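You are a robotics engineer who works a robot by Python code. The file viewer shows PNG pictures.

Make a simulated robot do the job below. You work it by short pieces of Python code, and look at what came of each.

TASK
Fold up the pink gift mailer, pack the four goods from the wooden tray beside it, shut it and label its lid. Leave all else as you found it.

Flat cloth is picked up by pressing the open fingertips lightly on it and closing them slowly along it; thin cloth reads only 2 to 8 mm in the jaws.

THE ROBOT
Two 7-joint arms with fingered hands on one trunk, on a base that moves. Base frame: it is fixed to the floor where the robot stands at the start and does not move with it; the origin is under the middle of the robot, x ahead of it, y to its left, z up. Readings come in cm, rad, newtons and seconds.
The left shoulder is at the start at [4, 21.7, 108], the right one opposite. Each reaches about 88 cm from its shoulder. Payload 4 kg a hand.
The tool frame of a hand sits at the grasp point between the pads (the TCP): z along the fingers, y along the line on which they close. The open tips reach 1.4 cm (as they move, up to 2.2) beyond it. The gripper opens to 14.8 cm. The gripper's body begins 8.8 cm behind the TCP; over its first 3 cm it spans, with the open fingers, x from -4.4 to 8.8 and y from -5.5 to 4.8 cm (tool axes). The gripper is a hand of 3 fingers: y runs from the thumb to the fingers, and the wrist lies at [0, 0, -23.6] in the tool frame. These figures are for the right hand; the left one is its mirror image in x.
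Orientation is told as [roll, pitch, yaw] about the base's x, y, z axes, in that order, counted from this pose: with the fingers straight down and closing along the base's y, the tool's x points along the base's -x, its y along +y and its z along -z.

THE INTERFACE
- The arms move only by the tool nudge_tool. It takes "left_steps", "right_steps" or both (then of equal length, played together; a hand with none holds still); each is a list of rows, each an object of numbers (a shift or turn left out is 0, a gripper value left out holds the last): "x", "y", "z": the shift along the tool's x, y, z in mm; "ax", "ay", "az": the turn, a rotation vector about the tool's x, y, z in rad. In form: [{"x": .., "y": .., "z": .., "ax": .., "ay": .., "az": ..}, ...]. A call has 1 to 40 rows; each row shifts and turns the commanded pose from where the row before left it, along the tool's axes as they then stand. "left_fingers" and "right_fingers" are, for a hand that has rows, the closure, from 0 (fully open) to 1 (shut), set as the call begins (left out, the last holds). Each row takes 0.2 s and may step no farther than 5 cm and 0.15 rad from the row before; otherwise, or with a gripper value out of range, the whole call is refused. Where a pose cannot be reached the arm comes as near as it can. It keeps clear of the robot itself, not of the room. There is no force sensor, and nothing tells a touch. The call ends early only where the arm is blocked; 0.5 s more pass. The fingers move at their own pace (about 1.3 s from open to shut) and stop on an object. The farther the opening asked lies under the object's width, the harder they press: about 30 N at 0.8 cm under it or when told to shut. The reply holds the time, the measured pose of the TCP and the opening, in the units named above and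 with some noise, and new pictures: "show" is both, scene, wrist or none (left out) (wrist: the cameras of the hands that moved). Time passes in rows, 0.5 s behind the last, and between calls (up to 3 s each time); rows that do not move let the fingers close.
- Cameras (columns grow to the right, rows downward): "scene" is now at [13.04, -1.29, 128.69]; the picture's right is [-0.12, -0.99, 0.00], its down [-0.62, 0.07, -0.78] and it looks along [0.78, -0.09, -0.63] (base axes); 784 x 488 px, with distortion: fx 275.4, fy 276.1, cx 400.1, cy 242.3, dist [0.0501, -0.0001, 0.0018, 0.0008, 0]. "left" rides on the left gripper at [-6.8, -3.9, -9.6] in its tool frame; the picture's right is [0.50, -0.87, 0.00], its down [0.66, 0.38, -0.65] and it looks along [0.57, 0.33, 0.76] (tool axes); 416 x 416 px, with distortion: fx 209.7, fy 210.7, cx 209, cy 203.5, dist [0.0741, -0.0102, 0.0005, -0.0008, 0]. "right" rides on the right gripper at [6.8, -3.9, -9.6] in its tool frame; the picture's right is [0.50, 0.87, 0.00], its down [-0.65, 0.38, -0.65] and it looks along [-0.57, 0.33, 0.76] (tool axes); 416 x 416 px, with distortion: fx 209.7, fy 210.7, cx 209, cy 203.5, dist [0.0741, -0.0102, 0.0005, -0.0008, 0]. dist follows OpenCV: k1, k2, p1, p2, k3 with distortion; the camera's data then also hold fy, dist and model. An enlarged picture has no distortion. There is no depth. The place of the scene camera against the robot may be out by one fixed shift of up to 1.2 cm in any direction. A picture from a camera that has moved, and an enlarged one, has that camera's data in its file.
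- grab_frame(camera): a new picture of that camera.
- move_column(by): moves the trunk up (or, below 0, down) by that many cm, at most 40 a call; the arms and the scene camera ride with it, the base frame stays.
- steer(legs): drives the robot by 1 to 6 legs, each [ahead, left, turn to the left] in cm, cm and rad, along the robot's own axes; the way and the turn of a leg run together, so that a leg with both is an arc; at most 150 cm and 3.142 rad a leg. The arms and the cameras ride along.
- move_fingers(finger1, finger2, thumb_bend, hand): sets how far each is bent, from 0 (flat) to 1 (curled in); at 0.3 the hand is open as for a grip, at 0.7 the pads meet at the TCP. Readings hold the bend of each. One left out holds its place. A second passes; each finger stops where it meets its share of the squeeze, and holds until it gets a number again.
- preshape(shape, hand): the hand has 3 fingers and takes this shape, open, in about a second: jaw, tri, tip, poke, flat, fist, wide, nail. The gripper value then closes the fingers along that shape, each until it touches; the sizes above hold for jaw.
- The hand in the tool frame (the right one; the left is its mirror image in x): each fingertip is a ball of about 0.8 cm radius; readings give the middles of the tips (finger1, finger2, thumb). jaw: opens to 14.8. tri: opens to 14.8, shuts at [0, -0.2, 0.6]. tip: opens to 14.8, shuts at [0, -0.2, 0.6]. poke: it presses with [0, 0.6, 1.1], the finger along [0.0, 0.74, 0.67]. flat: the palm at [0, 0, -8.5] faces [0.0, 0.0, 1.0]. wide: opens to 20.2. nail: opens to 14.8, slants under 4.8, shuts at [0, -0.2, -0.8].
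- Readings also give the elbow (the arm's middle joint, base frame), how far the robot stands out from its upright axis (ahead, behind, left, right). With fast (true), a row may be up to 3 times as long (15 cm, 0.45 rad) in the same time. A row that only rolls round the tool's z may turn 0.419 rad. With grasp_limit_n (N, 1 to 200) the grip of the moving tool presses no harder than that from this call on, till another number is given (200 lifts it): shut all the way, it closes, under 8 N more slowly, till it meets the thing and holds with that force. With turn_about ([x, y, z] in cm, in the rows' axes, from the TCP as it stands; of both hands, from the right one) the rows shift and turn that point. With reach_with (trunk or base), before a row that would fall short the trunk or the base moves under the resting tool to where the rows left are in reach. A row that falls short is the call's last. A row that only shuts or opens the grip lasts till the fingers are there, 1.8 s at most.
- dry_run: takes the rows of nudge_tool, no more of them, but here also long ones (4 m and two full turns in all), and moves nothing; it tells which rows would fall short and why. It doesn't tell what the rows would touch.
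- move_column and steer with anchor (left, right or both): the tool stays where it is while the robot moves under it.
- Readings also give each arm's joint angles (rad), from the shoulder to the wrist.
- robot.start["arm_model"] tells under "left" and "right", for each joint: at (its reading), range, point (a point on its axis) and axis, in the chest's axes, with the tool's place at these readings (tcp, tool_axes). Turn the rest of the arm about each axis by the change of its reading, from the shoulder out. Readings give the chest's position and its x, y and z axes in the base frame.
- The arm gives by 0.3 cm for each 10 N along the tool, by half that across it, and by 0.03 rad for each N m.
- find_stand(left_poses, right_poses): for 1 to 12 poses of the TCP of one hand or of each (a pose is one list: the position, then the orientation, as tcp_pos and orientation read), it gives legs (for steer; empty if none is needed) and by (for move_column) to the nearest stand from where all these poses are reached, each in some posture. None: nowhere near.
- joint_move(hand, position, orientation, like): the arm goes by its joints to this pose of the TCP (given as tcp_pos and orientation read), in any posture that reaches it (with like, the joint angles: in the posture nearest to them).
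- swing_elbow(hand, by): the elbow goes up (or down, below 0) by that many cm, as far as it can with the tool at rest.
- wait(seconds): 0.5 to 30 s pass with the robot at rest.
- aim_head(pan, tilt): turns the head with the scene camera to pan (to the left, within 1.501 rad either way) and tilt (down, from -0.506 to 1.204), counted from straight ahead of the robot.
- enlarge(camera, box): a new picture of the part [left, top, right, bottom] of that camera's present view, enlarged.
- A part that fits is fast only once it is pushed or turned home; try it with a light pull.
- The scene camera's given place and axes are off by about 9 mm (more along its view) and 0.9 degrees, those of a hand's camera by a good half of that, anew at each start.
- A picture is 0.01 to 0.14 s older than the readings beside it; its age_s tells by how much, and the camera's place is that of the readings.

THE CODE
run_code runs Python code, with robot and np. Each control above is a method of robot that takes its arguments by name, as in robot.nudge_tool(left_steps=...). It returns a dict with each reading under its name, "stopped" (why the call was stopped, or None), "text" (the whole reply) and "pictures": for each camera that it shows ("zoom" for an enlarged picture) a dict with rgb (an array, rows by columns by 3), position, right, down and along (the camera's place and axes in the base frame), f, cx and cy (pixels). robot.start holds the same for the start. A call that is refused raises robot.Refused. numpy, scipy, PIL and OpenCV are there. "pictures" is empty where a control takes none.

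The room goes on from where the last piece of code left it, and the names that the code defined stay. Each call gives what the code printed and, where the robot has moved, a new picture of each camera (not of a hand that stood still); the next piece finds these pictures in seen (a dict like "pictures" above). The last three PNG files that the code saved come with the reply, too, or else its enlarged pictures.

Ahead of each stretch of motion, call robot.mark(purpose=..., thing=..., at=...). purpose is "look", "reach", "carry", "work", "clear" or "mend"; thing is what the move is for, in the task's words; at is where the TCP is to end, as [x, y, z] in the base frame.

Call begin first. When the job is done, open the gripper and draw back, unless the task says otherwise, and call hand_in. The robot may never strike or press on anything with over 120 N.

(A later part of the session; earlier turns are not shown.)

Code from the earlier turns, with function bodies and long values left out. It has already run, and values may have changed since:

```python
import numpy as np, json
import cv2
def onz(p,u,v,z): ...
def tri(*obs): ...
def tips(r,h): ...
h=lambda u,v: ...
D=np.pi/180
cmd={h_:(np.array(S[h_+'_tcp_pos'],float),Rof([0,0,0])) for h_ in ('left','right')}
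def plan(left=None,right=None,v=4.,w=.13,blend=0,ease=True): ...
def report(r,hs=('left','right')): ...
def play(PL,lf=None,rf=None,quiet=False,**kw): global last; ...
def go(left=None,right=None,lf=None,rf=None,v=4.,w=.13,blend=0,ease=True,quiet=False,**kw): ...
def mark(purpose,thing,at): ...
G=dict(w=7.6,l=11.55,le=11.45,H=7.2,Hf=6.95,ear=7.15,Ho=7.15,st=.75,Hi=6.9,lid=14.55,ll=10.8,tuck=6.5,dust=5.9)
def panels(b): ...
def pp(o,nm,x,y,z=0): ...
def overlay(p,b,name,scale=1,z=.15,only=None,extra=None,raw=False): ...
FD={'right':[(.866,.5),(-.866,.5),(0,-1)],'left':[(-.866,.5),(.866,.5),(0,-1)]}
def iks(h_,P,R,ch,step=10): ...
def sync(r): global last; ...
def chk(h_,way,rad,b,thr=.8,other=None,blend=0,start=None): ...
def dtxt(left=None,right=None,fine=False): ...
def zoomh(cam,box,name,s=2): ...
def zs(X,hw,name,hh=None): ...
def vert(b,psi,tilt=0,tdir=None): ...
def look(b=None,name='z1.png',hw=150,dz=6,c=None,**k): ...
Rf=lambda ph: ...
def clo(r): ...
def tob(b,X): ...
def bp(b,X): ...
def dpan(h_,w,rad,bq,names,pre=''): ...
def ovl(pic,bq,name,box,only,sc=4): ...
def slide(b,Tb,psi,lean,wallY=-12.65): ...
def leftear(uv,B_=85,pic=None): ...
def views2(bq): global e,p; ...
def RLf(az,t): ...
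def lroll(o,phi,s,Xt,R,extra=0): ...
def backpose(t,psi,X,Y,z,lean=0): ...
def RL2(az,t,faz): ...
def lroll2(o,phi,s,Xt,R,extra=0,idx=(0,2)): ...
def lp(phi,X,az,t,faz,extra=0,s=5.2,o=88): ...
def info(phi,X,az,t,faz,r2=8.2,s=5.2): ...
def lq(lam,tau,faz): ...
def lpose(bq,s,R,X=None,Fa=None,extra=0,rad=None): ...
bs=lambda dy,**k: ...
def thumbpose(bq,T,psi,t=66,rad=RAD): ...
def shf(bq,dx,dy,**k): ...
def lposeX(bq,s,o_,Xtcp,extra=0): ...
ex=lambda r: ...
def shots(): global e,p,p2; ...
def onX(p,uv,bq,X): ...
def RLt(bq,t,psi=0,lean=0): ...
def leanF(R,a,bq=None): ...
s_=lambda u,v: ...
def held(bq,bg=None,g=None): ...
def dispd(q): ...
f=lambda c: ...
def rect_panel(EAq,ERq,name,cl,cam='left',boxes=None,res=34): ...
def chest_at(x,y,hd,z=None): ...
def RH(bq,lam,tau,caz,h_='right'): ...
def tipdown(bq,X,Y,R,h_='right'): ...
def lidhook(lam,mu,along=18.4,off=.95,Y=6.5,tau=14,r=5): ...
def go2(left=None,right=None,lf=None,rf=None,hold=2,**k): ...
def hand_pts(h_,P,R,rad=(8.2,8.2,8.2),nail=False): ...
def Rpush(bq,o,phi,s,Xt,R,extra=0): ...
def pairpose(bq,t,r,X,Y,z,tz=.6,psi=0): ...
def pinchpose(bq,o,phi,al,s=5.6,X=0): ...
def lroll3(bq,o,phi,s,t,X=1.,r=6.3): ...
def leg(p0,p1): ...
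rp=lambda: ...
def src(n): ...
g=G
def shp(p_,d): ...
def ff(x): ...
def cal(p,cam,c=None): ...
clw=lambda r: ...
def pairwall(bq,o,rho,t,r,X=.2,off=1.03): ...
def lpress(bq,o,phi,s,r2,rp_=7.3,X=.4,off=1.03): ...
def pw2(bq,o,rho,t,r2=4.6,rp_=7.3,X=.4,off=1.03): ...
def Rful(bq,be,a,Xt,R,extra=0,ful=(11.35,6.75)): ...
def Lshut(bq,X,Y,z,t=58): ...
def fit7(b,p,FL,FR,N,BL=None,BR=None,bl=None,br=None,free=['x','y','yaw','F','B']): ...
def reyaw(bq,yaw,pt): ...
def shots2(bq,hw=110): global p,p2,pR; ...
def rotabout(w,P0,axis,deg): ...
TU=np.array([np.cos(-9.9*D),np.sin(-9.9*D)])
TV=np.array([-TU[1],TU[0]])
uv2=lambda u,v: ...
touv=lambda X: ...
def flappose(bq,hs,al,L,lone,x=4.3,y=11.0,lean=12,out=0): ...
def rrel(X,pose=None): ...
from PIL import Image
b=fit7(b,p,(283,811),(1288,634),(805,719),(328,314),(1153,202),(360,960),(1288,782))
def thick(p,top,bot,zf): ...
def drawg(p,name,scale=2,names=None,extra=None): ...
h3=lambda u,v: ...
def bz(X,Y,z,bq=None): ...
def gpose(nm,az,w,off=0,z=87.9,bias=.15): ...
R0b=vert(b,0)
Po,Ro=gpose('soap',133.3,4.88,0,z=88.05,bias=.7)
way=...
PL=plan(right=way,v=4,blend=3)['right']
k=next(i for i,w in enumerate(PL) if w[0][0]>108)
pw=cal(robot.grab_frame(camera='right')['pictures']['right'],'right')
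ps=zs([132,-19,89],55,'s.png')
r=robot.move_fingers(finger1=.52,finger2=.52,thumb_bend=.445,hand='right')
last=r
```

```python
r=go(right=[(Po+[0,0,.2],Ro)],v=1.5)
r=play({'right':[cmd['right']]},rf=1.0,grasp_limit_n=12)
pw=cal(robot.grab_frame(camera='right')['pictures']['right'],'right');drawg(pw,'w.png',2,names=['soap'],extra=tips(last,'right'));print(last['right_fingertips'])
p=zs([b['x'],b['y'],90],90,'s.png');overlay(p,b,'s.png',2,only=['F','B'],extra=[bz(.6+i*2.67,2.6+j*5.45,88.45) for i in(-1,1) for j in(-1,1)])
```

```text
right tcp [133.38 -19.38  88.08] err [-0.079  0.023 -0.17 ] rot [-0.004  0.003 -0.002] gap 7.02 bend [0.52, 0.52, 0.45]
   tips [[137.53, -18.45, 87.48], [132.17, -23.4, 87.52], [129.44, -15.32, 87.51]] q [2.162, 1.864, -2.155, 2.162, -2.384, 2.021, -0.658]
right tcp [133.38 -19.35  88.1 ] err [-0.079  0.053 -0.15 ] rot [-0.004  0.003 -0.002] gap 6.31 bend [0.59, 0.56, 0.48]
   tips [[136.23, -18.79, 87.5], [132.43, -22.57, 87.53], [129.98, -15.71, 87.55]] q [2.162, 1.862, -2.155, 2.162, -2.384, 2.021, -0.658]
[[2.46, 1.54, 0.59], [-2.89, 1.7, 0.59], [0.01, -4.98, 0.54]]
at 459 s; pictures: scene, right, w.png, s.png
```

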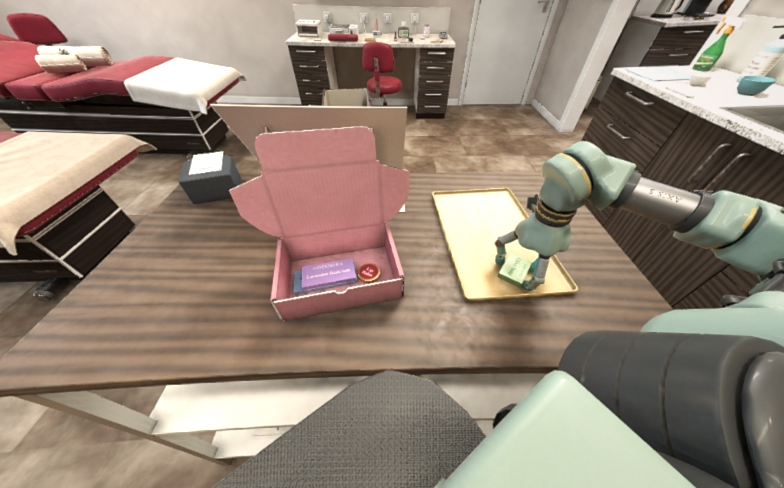

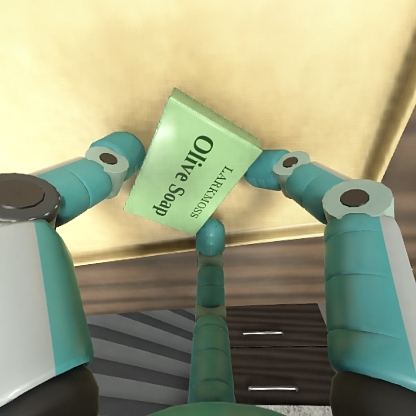

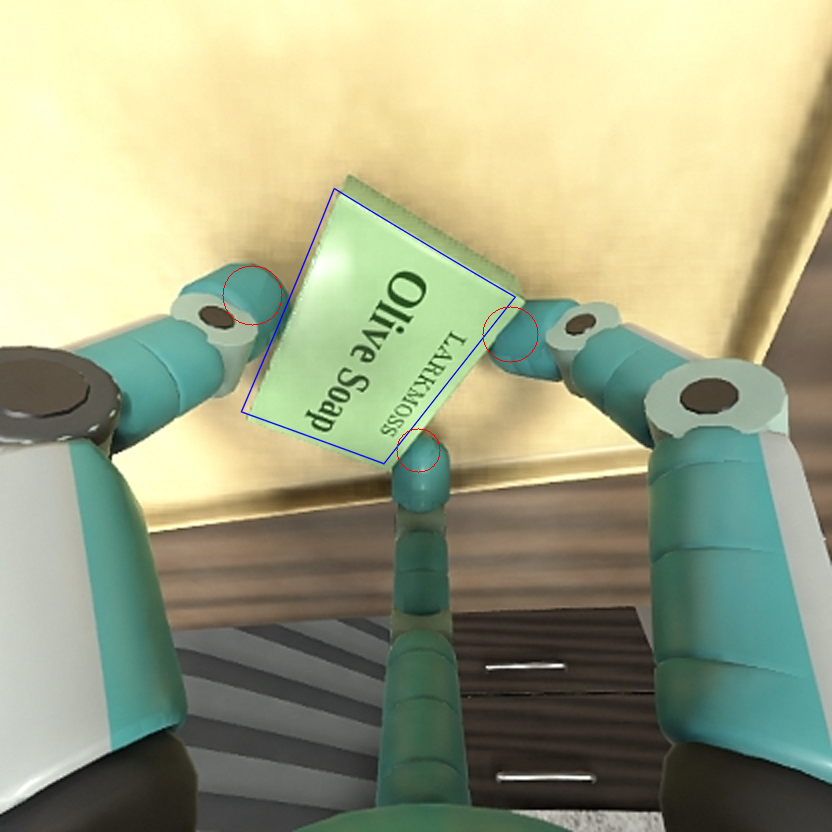

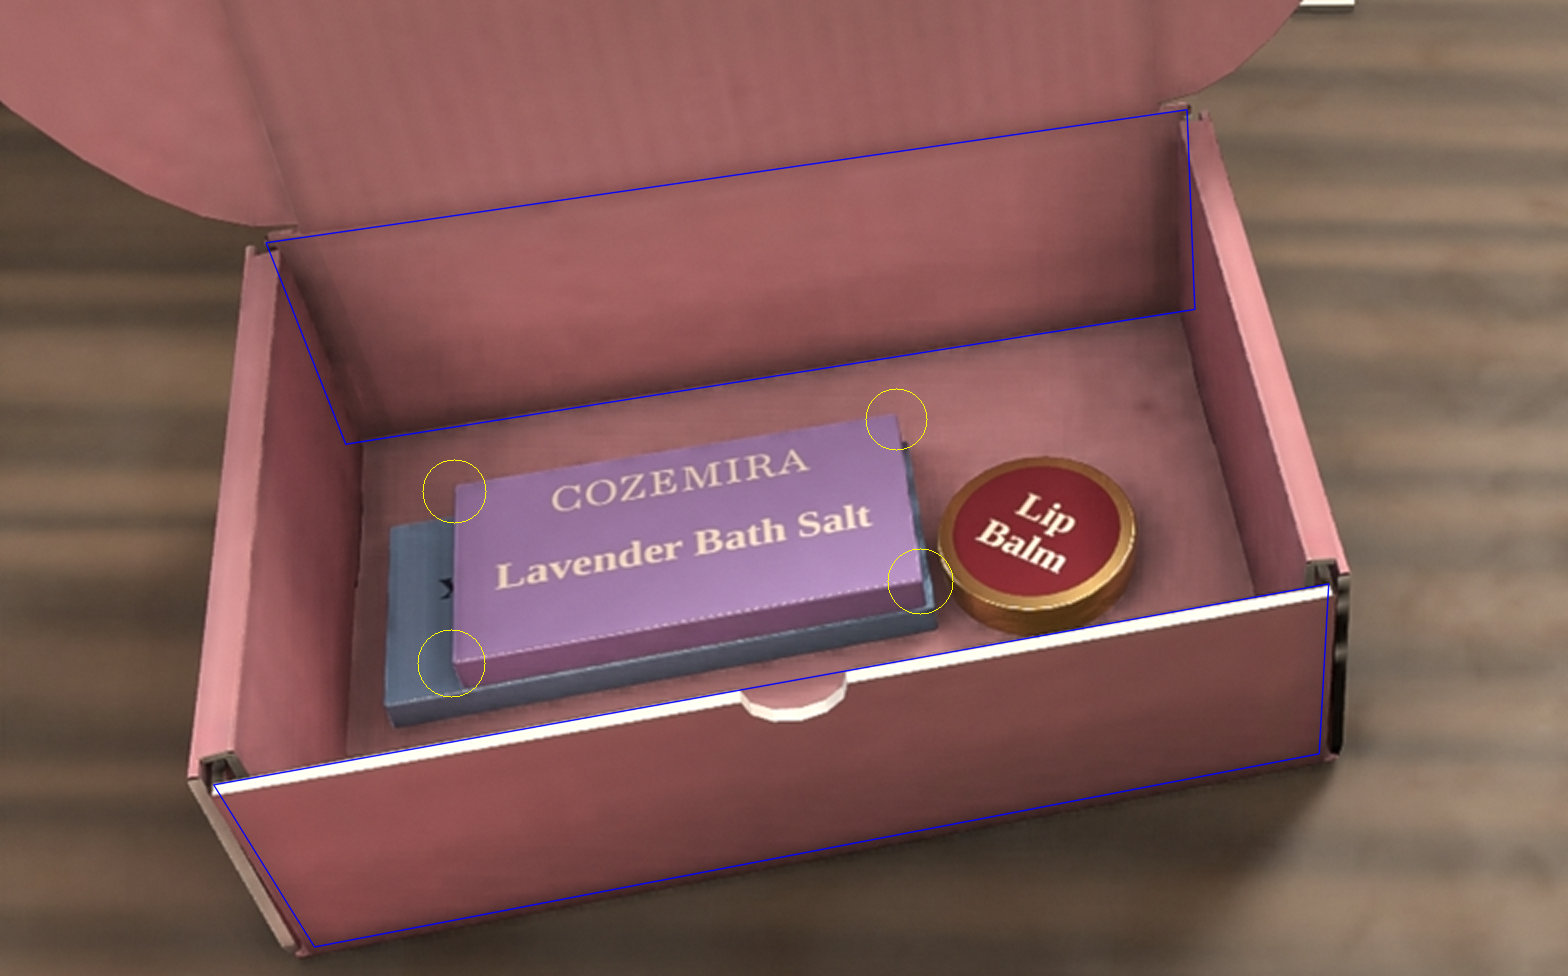

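```python
mark('carry','soap',bz(-1.3,2.2,90.08))
way=[(cmd['right'][0]+[0,0,3.5],Ro),(cmd['right'][0]+[-6,1,9.3],vert(b,34)),(bz(-3.5,-15,97.6),vert(b,10)),(bz(-2,1.,97.6),R0b),(bz(-1.3,2.2,94),R0b),(bz(-1.3,2.2,92.2),R0b)]
print(chk('right',way,(3.2,3.2,5),b,1.5,blend=3))
PL=plan(right=way,v=4,blend=3)['right'];PL+= [(bz(-1.3,2.2,z),R0b) for z in (91.4,90.7,90.25,90.05)]
r=play({'right':PL})
p=look(b,'s.png',90,only=['F','B'],extra=tips(last,'right'))
```

```text
{}
right tcp [ 92.14 -14.33  90.06] err [-0.136  0.06   0.01 ] rot [-0.002  0.001  0.   ] gap 5.59 bend [0.66, 0.65, 0.49]
   tips [[93.53, -15.63, 89.78], [90.77, -15.79, 89.88], [92.0, -9.72, 89.39]] q [1.728, 0.614, -1.85, 1.885, -1.986, 1.609, 1.164]
at 463 s; pictures: scene, right, s.png
```

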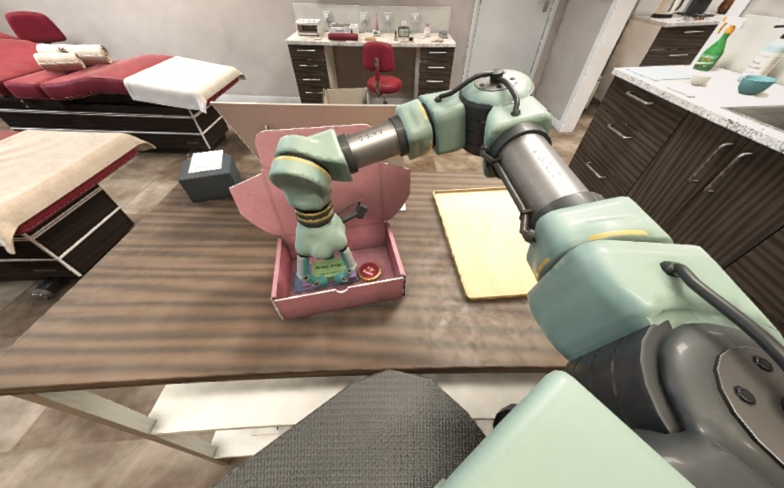

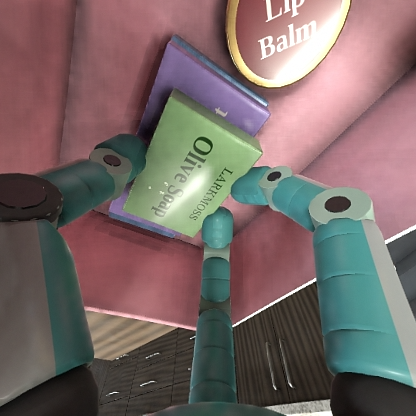

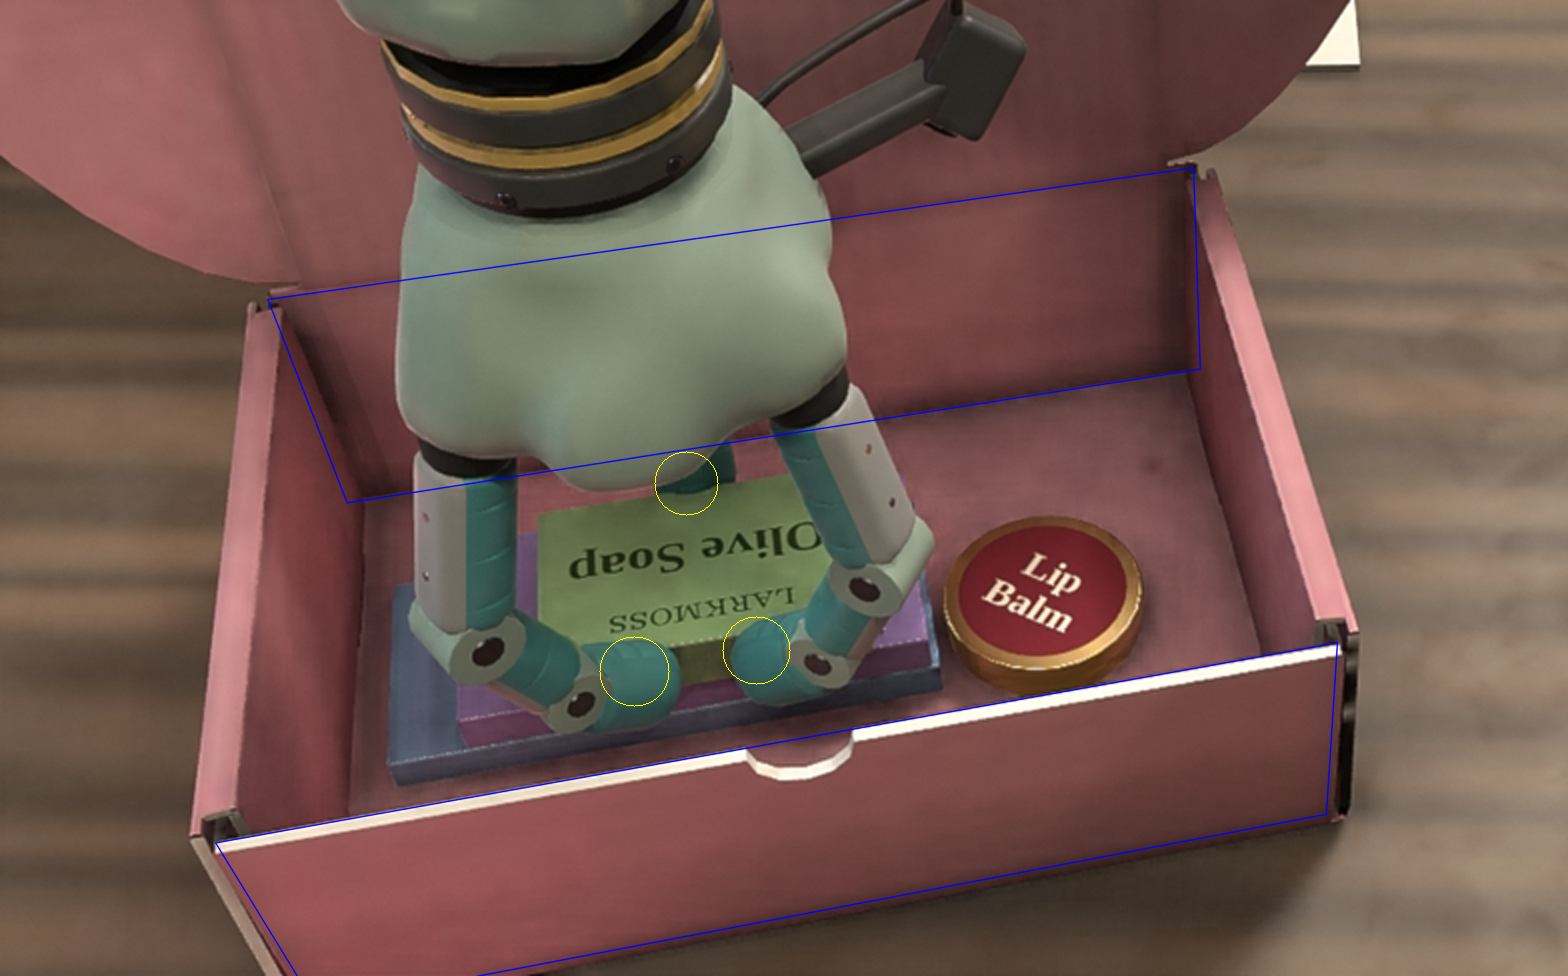

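```python
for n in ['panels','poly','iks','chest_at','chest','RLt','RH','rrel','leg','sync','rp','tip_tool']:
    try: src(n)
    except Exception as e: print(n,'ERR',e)
print(FD, TU, TV, touv(np.array([b['x'],b['y'],0])))
print(robot.start['arm_model']['left'])
```

```text
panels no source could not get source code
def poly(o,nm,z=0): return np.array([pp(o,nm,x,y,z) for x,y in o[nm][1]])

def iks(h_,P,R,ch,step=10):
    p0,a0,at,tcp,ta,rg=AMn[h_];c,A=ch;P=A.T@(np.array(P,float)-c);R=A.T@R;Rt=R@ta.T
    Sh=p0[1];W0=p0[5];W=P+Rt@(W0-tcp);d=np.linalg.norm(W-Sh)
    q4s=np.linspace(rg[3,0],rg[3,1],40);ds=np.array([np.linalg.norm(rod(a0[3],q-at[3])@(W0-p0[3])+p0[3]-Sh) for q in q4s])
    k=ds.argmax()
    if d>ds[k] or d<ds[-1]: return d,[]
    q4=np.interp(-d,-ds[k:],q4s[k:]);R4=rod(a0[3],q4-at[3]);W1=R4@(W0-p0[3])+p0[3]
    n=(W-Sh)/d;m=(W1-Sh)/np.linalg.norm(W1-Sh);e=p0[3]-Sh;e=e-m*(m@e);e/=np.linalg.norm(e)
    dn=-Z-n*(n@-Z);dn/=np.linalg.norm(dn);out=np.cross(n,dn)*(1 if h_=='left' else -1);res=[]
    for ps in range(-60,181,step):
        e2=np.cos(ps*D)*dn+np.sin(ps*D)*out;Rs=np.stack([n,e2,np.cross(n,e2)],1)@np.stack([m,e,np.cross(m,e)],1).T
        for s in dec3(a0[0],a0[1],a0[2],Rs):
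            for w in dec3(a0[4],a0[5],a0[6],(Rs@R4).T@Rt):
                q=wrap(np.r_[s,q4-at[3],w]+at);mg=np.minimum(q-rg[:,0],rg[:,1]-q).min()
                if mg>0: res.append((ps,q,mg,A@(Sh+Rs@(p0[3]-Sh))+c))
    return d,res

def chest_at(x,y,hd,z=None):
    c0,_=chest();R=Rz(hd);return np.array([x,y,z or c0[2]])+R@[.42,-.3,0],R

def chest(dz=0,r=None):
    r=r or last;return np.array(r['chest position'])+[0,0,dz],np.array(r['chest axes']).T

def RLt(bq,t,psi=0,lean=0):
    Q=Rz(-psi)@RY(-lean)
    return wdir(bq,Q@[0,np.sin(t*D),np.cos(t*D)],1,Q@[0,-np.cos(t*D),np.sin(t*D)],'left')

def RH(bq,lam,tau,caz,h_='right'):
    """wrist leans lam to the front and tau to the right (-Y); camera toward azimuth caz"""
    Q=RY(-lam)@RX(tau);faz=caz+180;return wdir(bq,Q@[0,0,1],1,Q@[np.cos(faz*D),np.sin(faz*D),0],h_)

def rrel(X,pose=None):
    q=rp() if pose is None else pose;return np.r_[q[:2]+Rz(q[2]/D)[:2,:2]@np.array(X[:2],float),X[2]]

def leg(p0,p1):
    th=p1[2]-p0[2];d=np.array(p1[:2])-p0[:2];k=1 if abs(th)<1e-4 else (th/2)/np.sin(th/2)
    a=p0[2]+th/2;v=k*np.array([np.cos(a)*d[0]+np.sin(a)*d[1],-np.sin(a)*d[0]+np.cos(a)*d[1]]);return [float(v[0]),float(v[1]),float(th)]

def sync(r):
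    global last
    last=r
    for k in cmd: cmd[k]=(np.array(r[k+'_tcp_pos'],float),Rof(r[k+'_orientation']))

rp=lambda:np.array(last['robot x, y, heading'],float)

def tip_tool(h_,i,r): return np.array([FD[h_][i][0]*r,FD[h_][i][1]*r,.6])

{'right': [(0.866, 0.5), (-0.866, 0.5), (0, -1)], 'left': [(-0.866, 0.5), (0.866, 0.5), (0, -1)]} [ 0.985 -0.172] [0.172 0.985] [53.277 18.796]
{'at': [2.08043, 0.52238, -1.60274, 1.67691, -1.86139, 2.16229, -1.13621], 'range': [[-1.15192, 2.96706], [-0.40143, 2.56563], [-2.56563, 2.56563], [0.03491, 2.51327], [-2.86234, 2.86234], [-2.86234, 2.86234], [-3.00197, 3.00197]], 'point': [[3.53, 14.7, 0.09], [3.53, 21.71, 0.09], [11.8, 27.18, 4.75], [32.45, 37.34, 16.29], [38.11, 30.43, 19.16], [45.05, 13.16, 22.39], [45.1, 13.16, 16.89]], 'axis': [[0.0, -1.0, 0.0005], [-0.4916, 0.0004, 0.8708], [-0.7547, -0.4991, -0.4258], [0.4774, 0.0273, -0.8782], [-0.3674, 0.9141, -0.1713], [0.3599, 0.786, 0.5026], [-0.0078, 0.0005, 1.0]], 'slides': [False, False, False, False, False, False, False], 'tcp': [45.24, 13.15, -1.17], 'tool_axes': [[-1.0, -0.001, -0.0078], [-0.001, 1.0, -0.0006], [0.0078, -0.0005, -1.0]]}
at 463 s; pictures: none, as the robot has not moved
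```

```python
o=panels(b);print({k:np.round(o[k][1],2).tolist() for k in ['dL','lid','tuck']})
def best(h_,P,R,ch,sgn=0):
    d,res=iks(h_,P,R,ch,20);res=[x for x in res if x[1][5]*sgn>=0]
    if not res: return d,-1,None
    x=max(res,key=lambda x:x[2]);return d,x[2],x
def seqs(lean=12,out=0):
    S={}
    for hs in ('left','right'):
        S[hs]=[flappose(b,hs,al,L,1,lean=lean,out=out)[0] for al,L in [(0,-2),(50,0),(97,5),(97,30),(95,52)]]
    return S
S=seqs()
for X,Y,hd,z in [(-50,0,91.7,132),(-53,0,91.7,130),(-50,-2,103,132),(-50.6,-1.8,114.5,132)]:
    P=bp(b,(X,Y,0));ch=chest_at(P[0],P[1],hd,z);print(X,Y,hd,z,'v',touv(P)[1].round(1))
    for hs in S:
        for sg in (1,-1): print('  ',hs,sg,[(round(d),round(m,2),None if x is None else round(x[1][6],1)) for d,m,x in (best(hs,*w,ch,sg) for w in S[hs])])
```

```text
{'dL': [[0.0, -0.3], [1.5, -0.8], [3.0, -2.1], [4.5, -4.0], [5.9, -6.6], [5.9, -11.9], [0.0, -13.8]], 'lid': [[0.0, -10.8], [14.55, -10.8], [14.55, 10.8], [0.0, 10.8]], 'tuck': [[0.0, -10.3], [4.9, -10.2], [6.0, -9.7], [6.5, -8.4], [6.5, 8.4], [6.0, 9.7], [4.9, 10.2], [0.0, 10.3]]}
-50 0 91.7 132 v -30.2
   left 1 [(57, np.float64(0.79), np.float64(-0.8)), (48, np.float64(0.78), np.float64(0.5)), (44, np.float64(0.54), np.float64(1.6)), (34, np.float64(0.26), np.float64(-0.1)), (34, np.float64(0.25), np.float64(0.7))]
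   left -1 [(57, np.float64(0.29), np.float64(-2.6)), (48, np.float64(0.86), np.float64(-1.7)), (44, np.float64(0.68), np.float64(-0.5)), (34, np.float64(0.26), np.float64(-1.4)), (34, np.float64(0.25), np.float64(-1.7))]
   right 1 [(57, np.float64(0.8), np.float64(-0.8)), (48, np.float64(0.78), np.float64(0.5)), (45, np.float64(0.54), np.float64(1.6)), (34, np.float64(0.26), np.float64(-0.1)), (34, np.float64(0.26), np.float64(0.7))]
   right -1 [(57, np.float64(0.3), np.float64(-2.6)), (48, np.float64(0.86), np.float64(-1.7)), (45, np.float64(0.69), np.float64(-0.5)), (34, np.float64(0.26), np.float64(-1.4)), (34, np.float64(0.26), np.float64(-1.7))]
-53 0 91.7 130 v -33.1
   left 1 [(60, np.float64(0.8), np.float64(-1.0)), (51, np.float64(0.79), np.float64(0.4)), (47, np.float64(0.6), np.float64(1.5)), (36, np.float64(0.33), np.float64(0.6)), (34, np.float64(0.28), np.float64(0.6))]
   left -1 [(60, np.float64(0.3), np.float64(-2.7)), (51, np.float64(0.89), np.float64(-1.8)), (47, np.float64(0.8), np.float64(-0.6)), (36, np.float64(0.33), np.float64(-0.6)), (34, np.float64(0.28), np.float64(-1.8))]
   right 1 [(60, np.float64(0.79), np.float64(-1.0)), (51, np.float64(0.79), np.float64(0.4)), (47, np.float64(0.6), np.float64(1.5)), (36, np.float64(0.34), np.float64(0.6)), (35, np.float64(0.28), np.float64(0.6))]
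   right -1 [(60, np.float64(0.3), np.float64(-2.7)), (51, np.float64(0.89), np.float64(-1.8)), (47, np.float64(0.81), np.float64(-0.6)), (36, np.float64(0.34), np.float64(-0.6)), (35, np.float64(0.28), np.float64(-1.7))]
-50 -2 103 132 v -29.8
   left 1 [(61, np.float64(0.58), np.float64(-1.2)), (52, np.float64(0.75), np.float64(0.3)), (48, np.float64(0.59), np.float64(1.4)), (37, np.float64(0.38), np.float64(0.3)), (36, np.float64(0.34), np.float64(0.6))]
   left -1 [(61, np.float64(0.18), np.float64(-2.8)), (52, np.float64(0.76), np.float64(-1.9)), (48, np.float64(0.69), np.float64(-0.7)), (37, np.float64(0.38), np.float64(-1.1)), (36, np.float64(0.34), np.float64(-1.8))]
   right 1 [(53, np.float64(0.77), np.float64(-0.6)), (44, np.float64(0.68), np.float64(0.7)), (41, np.float64(0.48), np.float64(1.7)), (31, np.float64(0.14), np.float64(-0.1)), (32, np.float64(0.18), np.float64(0.5))]
   right -1 [(53, np.float64(0.46), np.float64(-2.5)), (44, np.float64(0.68), np.float64(-1.6)), (41, np.float64(0.53), np.float64(-0.3)), (31, np.float64(0.14), np.float64(-1.2)), (32, np.float64(0.18), np.float64(-2.0))]
-50.6 -1.8 114.5 132 v -30.4
   left 1 [(66, -1, None), (57, np.float64(0.45), np.float64(-0.0)), (53, np.float64(0.42), np.float64(1.3)), (42, np.float64(0.32), np.float64(0.4)), (40, np.float64(0.48), np.float64(1.1))]
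   left -1 [(66, -1, None), (57, np.float64(0.45), np.float64(-2.1)), (53, np.float64(0.43), np.float64(-0.9)), (42, np.float64(0.56), np.float64(-0.7)), (40, np.float64(0.48), np.float64(-1.5))]
   right 1 [(49, np.float64(0.73), np.float64(-0.6)), (41, np.float64(0.53), np.float64(0.7)), (37, np.float64(0.37), np.float64(1.8)), (27, np.float64(0.01), np.float64(-0.4)), (29, np.float64(0.08), np.float64(0.5))]
   right -1 [(49, np.float64(0.56), np.float64(-2.4)), (41, np.float64(0.53), np.float64(-1.3)), (37, np.float64(0.37), np.float64(-0.3)), (27, np.float64(0.01), np.float64(-1.8)), (29, np.float64(0.08), np.float64(-2.0))]
at 463 s; pictures: none, as the robot has not moved
```

```python
mark('clear','soap',bz(-4,1.5,98))
r=play({'right':[cmd['right']]},rf=clo(5.3),grasp_limit_n=200,quiet=True)
r=go(right=[(bz(-1.5,2.1,93.5),R0b),(bz(-4,1.5,98),R0b)],v=4,blend=2)
p=zs([b['x'],b['y'],90],90,'s.png');overlay(p,b,'s.png',2,only=['F','B'])
```

```text
right tcp [ 93.   -16.97  98.06] err [-0.057  0.097  0.06 ] rot [-0.002  0.001  0.   ] gap 8.98 bend [0.46, 0.46, 0.46]
   tips [[97.74, -19.42, 97.44], [88.62, -19.73, 97.44], [92.85, -11.63, 97.41]] q [1.88, 0.642, -1.784, 1.979, -1.89, 1.74, 1.161]
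at 466 s; pictures: scene, right, s.png
```

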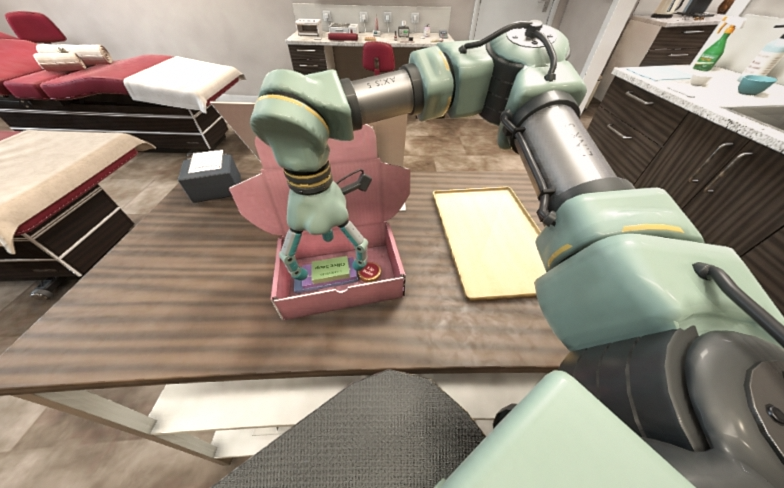

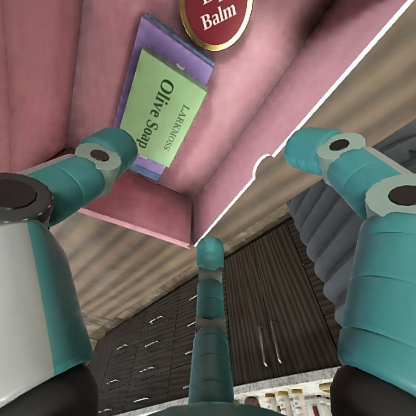

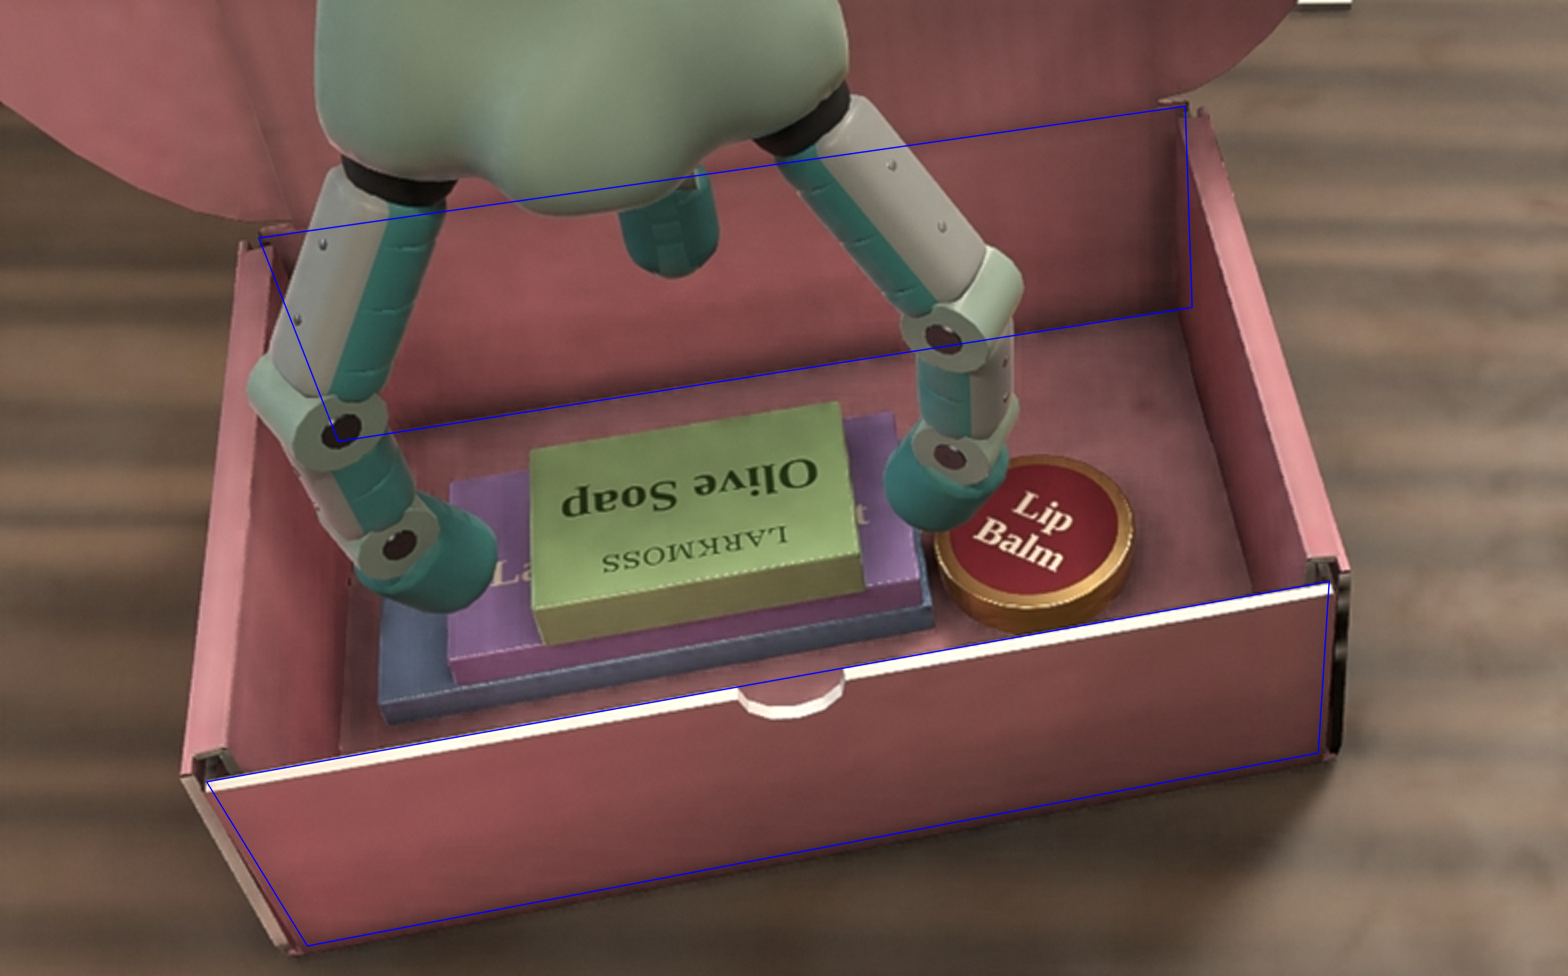

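```python
mark('reach','mailer side flaps',bz(-6,-16,114))
r=robot.move_column(by=16);sync(r)
r=robot.steer(legs=[[0,0,-22.5*D]]);sync(r);print(r['stopped'],r['robot x, y, heading'])
r=robot.aim_head(pan=0.0,tilt=0.88);sync(r);report(r)
print(tob(b,cmd['left'][0]),tob(b,cmd['right'][0]))
p=look(b,'s.png',130,dz=14)
```

```text
None [98.26, -63.75, 1.609]
left tcp [ 65.22 -26.73 119.94] err [0. 0. 0.] rot [0. 0. 0.] gap 4.35 bend [0.56, 0.42, 0.56]
   tips [[65.26, -29.68, 118.19], [68.92, -26.26, 124.64], [64.37, -23.92, 118.17]] q [0.503, 1.466, -0.372, 1.899, 2.866, -1.499, -1.787]
right tcp [111.15 -18.83 114.12] err [0. 0. 0.] rot [0. 0. 0.] gap 8.98 bend [0.46, 0.46, 0.46]
   tips [[114.59, -22.91, 113.49], [106.05, -19.7, 113.52], [113.05, -13.84, 113.46]] q [1.88, 0.644, -1.784, 1.981, -1.89, 1.74, 1.162]
[-12.81  29.62  33.64] [ -6.31 -16.53  27.82]
at 472 s; pictures: scene, right, left, s.png
```

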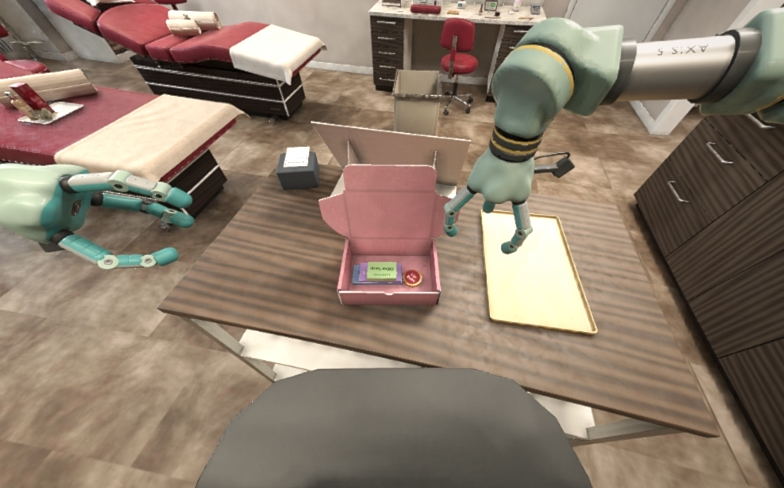

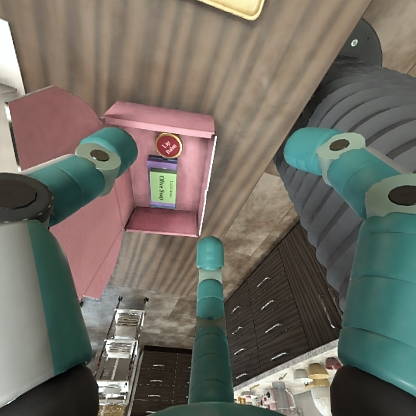

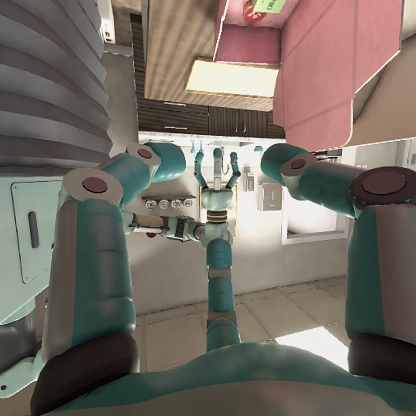

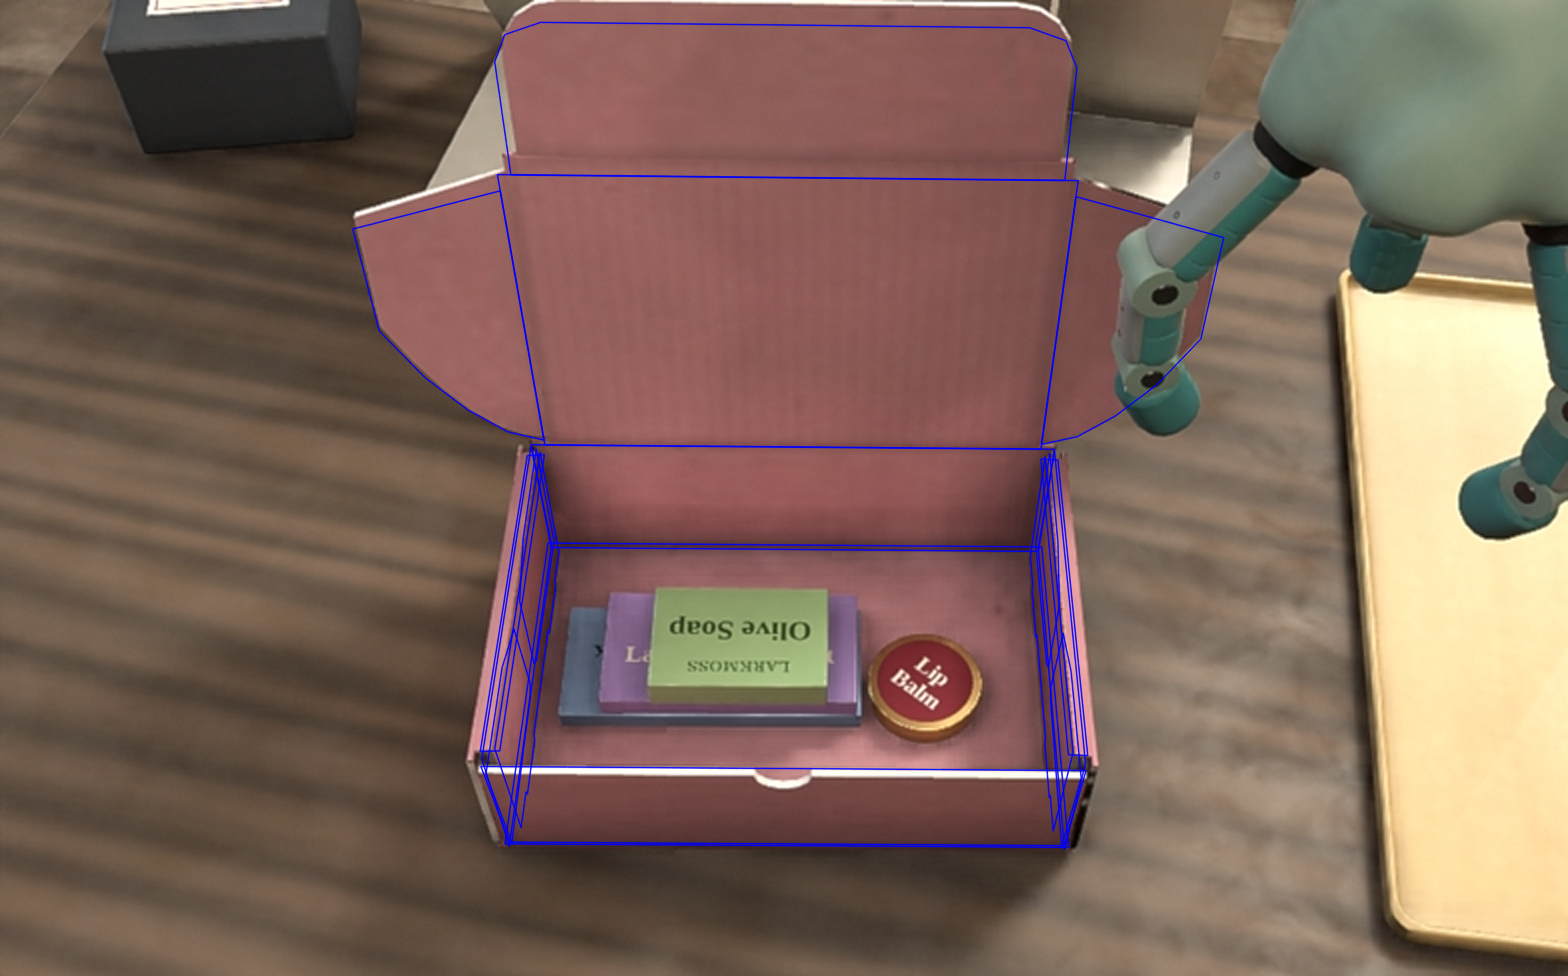

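```python
ps=zs(bz(5,0,102),100,'s.png',hh=75);Image.fromarray(cv2.resize(ps['rgb'],None,fx=2,fy=2,interpolation=cv2.INTER_CUBIC)).save('s.png')
pl=zoomh('left',[200,0,416,170],'l.png',2)
pr=zoomh('right',[0,70,240,310],'r.png',2)
print(ps['rgb'].shape,pl['rgb'].shape,pr['rgb'].shape)
```

```text
(488, 784, 3) (416, 416, 3) (416, 416, 3)
at 472 s; pictures: s.png, l.png, r.png
```

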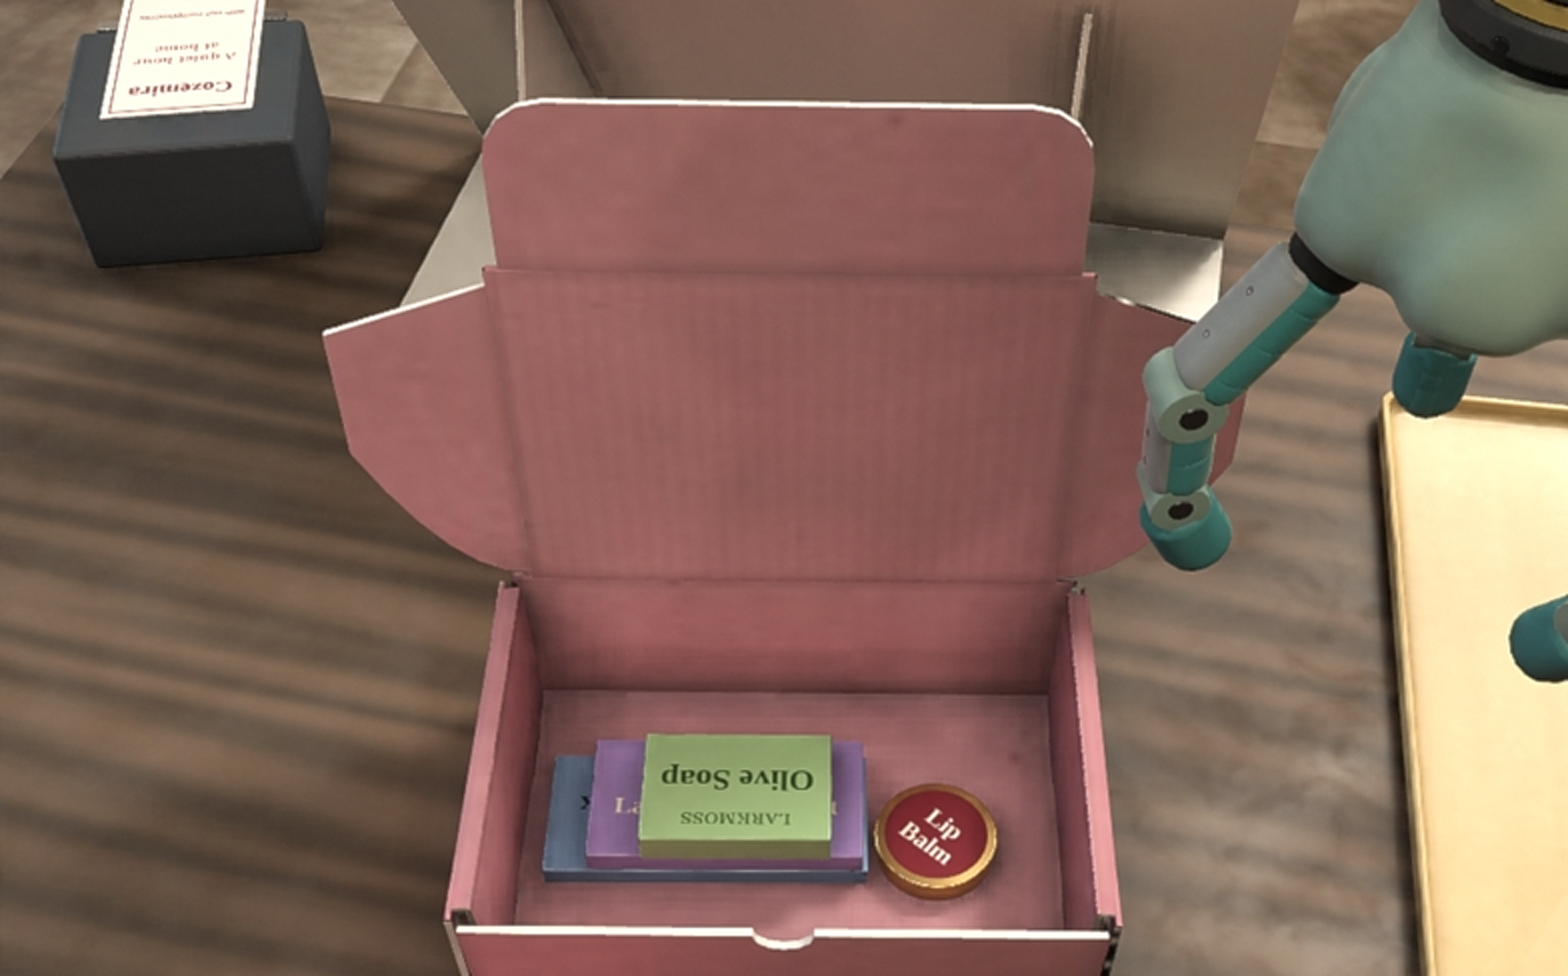

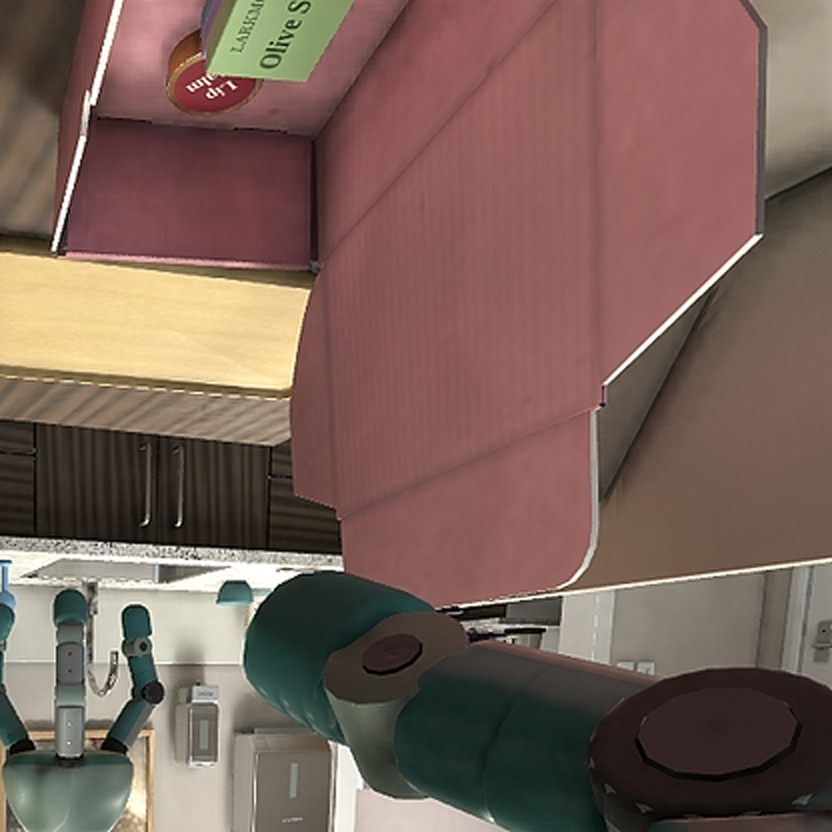

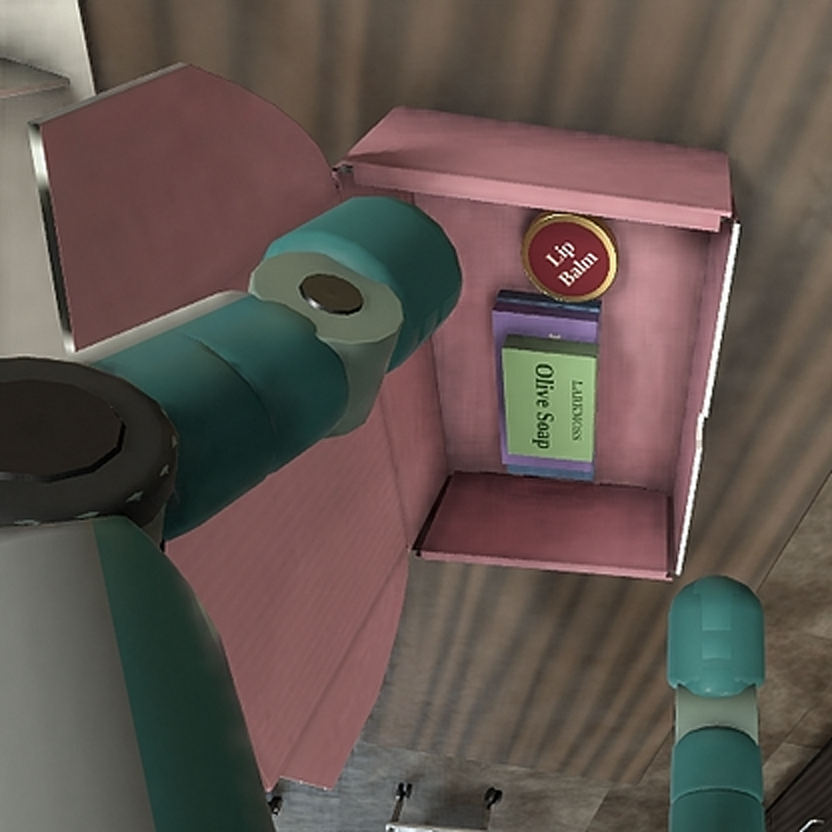

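```python
def T3(nm,s=None,l=None,r=None,bq=None):
    ob=[(q,*h(*uv)) for q,uv in ((ps,s),(pl,l),(pr,r)) if uv]
    X,e=tri(*ob);print(nm,tob(bq or b,X).round(2),np.round(e,2));return X
T3('flapL front',(325,336),(756,236),(329,791));T3('flapL front sl',(325,336),(756,236));T3('flapL rear',(351,452),(759,28))
T3('lidL',(485,271),(600,405),(274,789));T3('rootL',(486,287),(603,386),(281,778))
T3('flapR front',None,(294,494),(40,126));T3('flapR rear',None,(290,402),(187,66))
T3('lidR',(1095,276),(339,519));T3('rootR',(1095,292),(337,508))
T3('FR',(1109,933),(57,250),(737,222));T3('FL',(457,928),None,(679,572))
T3('BR',(1075,583),(317,268),(338,172));T3('BL',(514,577),None,(412,550))
T3('tuckL',(540,103),(555,588))
o=panels(b);print('model',[tob(b,pp(o,*a)).round(2).tolist() for a in [('dL',5.9,-11.9,.15),('dL',5.9,-6.6,.15),('lid',14.55,10.8,.15),('dL',0,-13.8,.15),('B',7.2,11.4,.15),('F',7.1,11.4,.15)]])
```

```text
flapL front [ 9.32 16.54 19.24] [0.3  0.15 0.21]
flapL front sl [ 9.04 16.63 19.35] [0.17 0.17]
flapL rear [ 8.43 16.66 14.  ] [0.12 0.12]
lidL [ 9.54 10.47 22.05] [0.23 0.19 0.13]
rootL [ 9.49 10.56 21.44] [0.26 0.17 0.13]
flapR front [  9.15 -16.87  19.54] [0.03 0.03]
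flapR rear [  8.75 -16.8   13.74] [0.2 0.2]
lidR [  9.36 -10.6   22.21] [0.17 0.17]
rootR [  9.25 -10.67  21.57] [0.16 0.16]
FR [ -7.98 -11.47   7.36] [0.26 0.19 0.11]
FL [-7.87 11.53  6.78] [0.05 0.05]
BR [  7.82 -11.51   7.6 ] [0.28 0.14 0.19]
BL [ 8.24 11.44  6.88] [0.06 0.06]
tuckL [10.13  7.98 28.45] [0.13 0.13]
model [[8.47, 16.7, 19.08], [8.14, 16.7, 13.79], [8.63, 10.8, 21.73], [8.58, 10.8, 20.98], [7.74, 11.4, 7.2], [-7.99, -11.4, 7.09]]
at 472 s; pictures: none, as the robot has not moved
```

```python
print(g is G)
for q in (g,G): q.update(lid=14.88,ll=10.55,dust=6.15,tuck=6.45,H=7.3)
b=dict(b,L=-4.2,B=88.0);BOX=b
o=panels(b);print({k:np.round(o[k][1],2).tolist() for k in ['dL','lid','tuck']})
overlay(ps,b,'s.png',2,only=['lid','tuck','dL','dR','F','B']);overlay(pl,b,'l.png',2,only=['lid','tuck','dL','dR','F','B']);overlay(pr,b,'r.png',2,only=['lid','tuck','dL','dR','F','B'])
```

```text
True
{'dL': [[0.0, -0.3], [1.5, -0.8], [3.0, -2.1], [4.5, -4.0], [6.15, -6.6], [6.15, -11.9], [0.0, -13.8]], 'lid': [[0.0, -10.55], [14.88, -10.55], [14.88, 10.55], [0.0, 10.55]], 'tuck': [[0.0, -10.3], [4.85, -10.2], [5.95, -9.7], [6.45, -8.4], [6.45, 8.4], [5.95, 9.7], [4.85, 10.2], [0.0, 10.3]]}
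at 472 s; pictures: s.png, l.png, r.png
```

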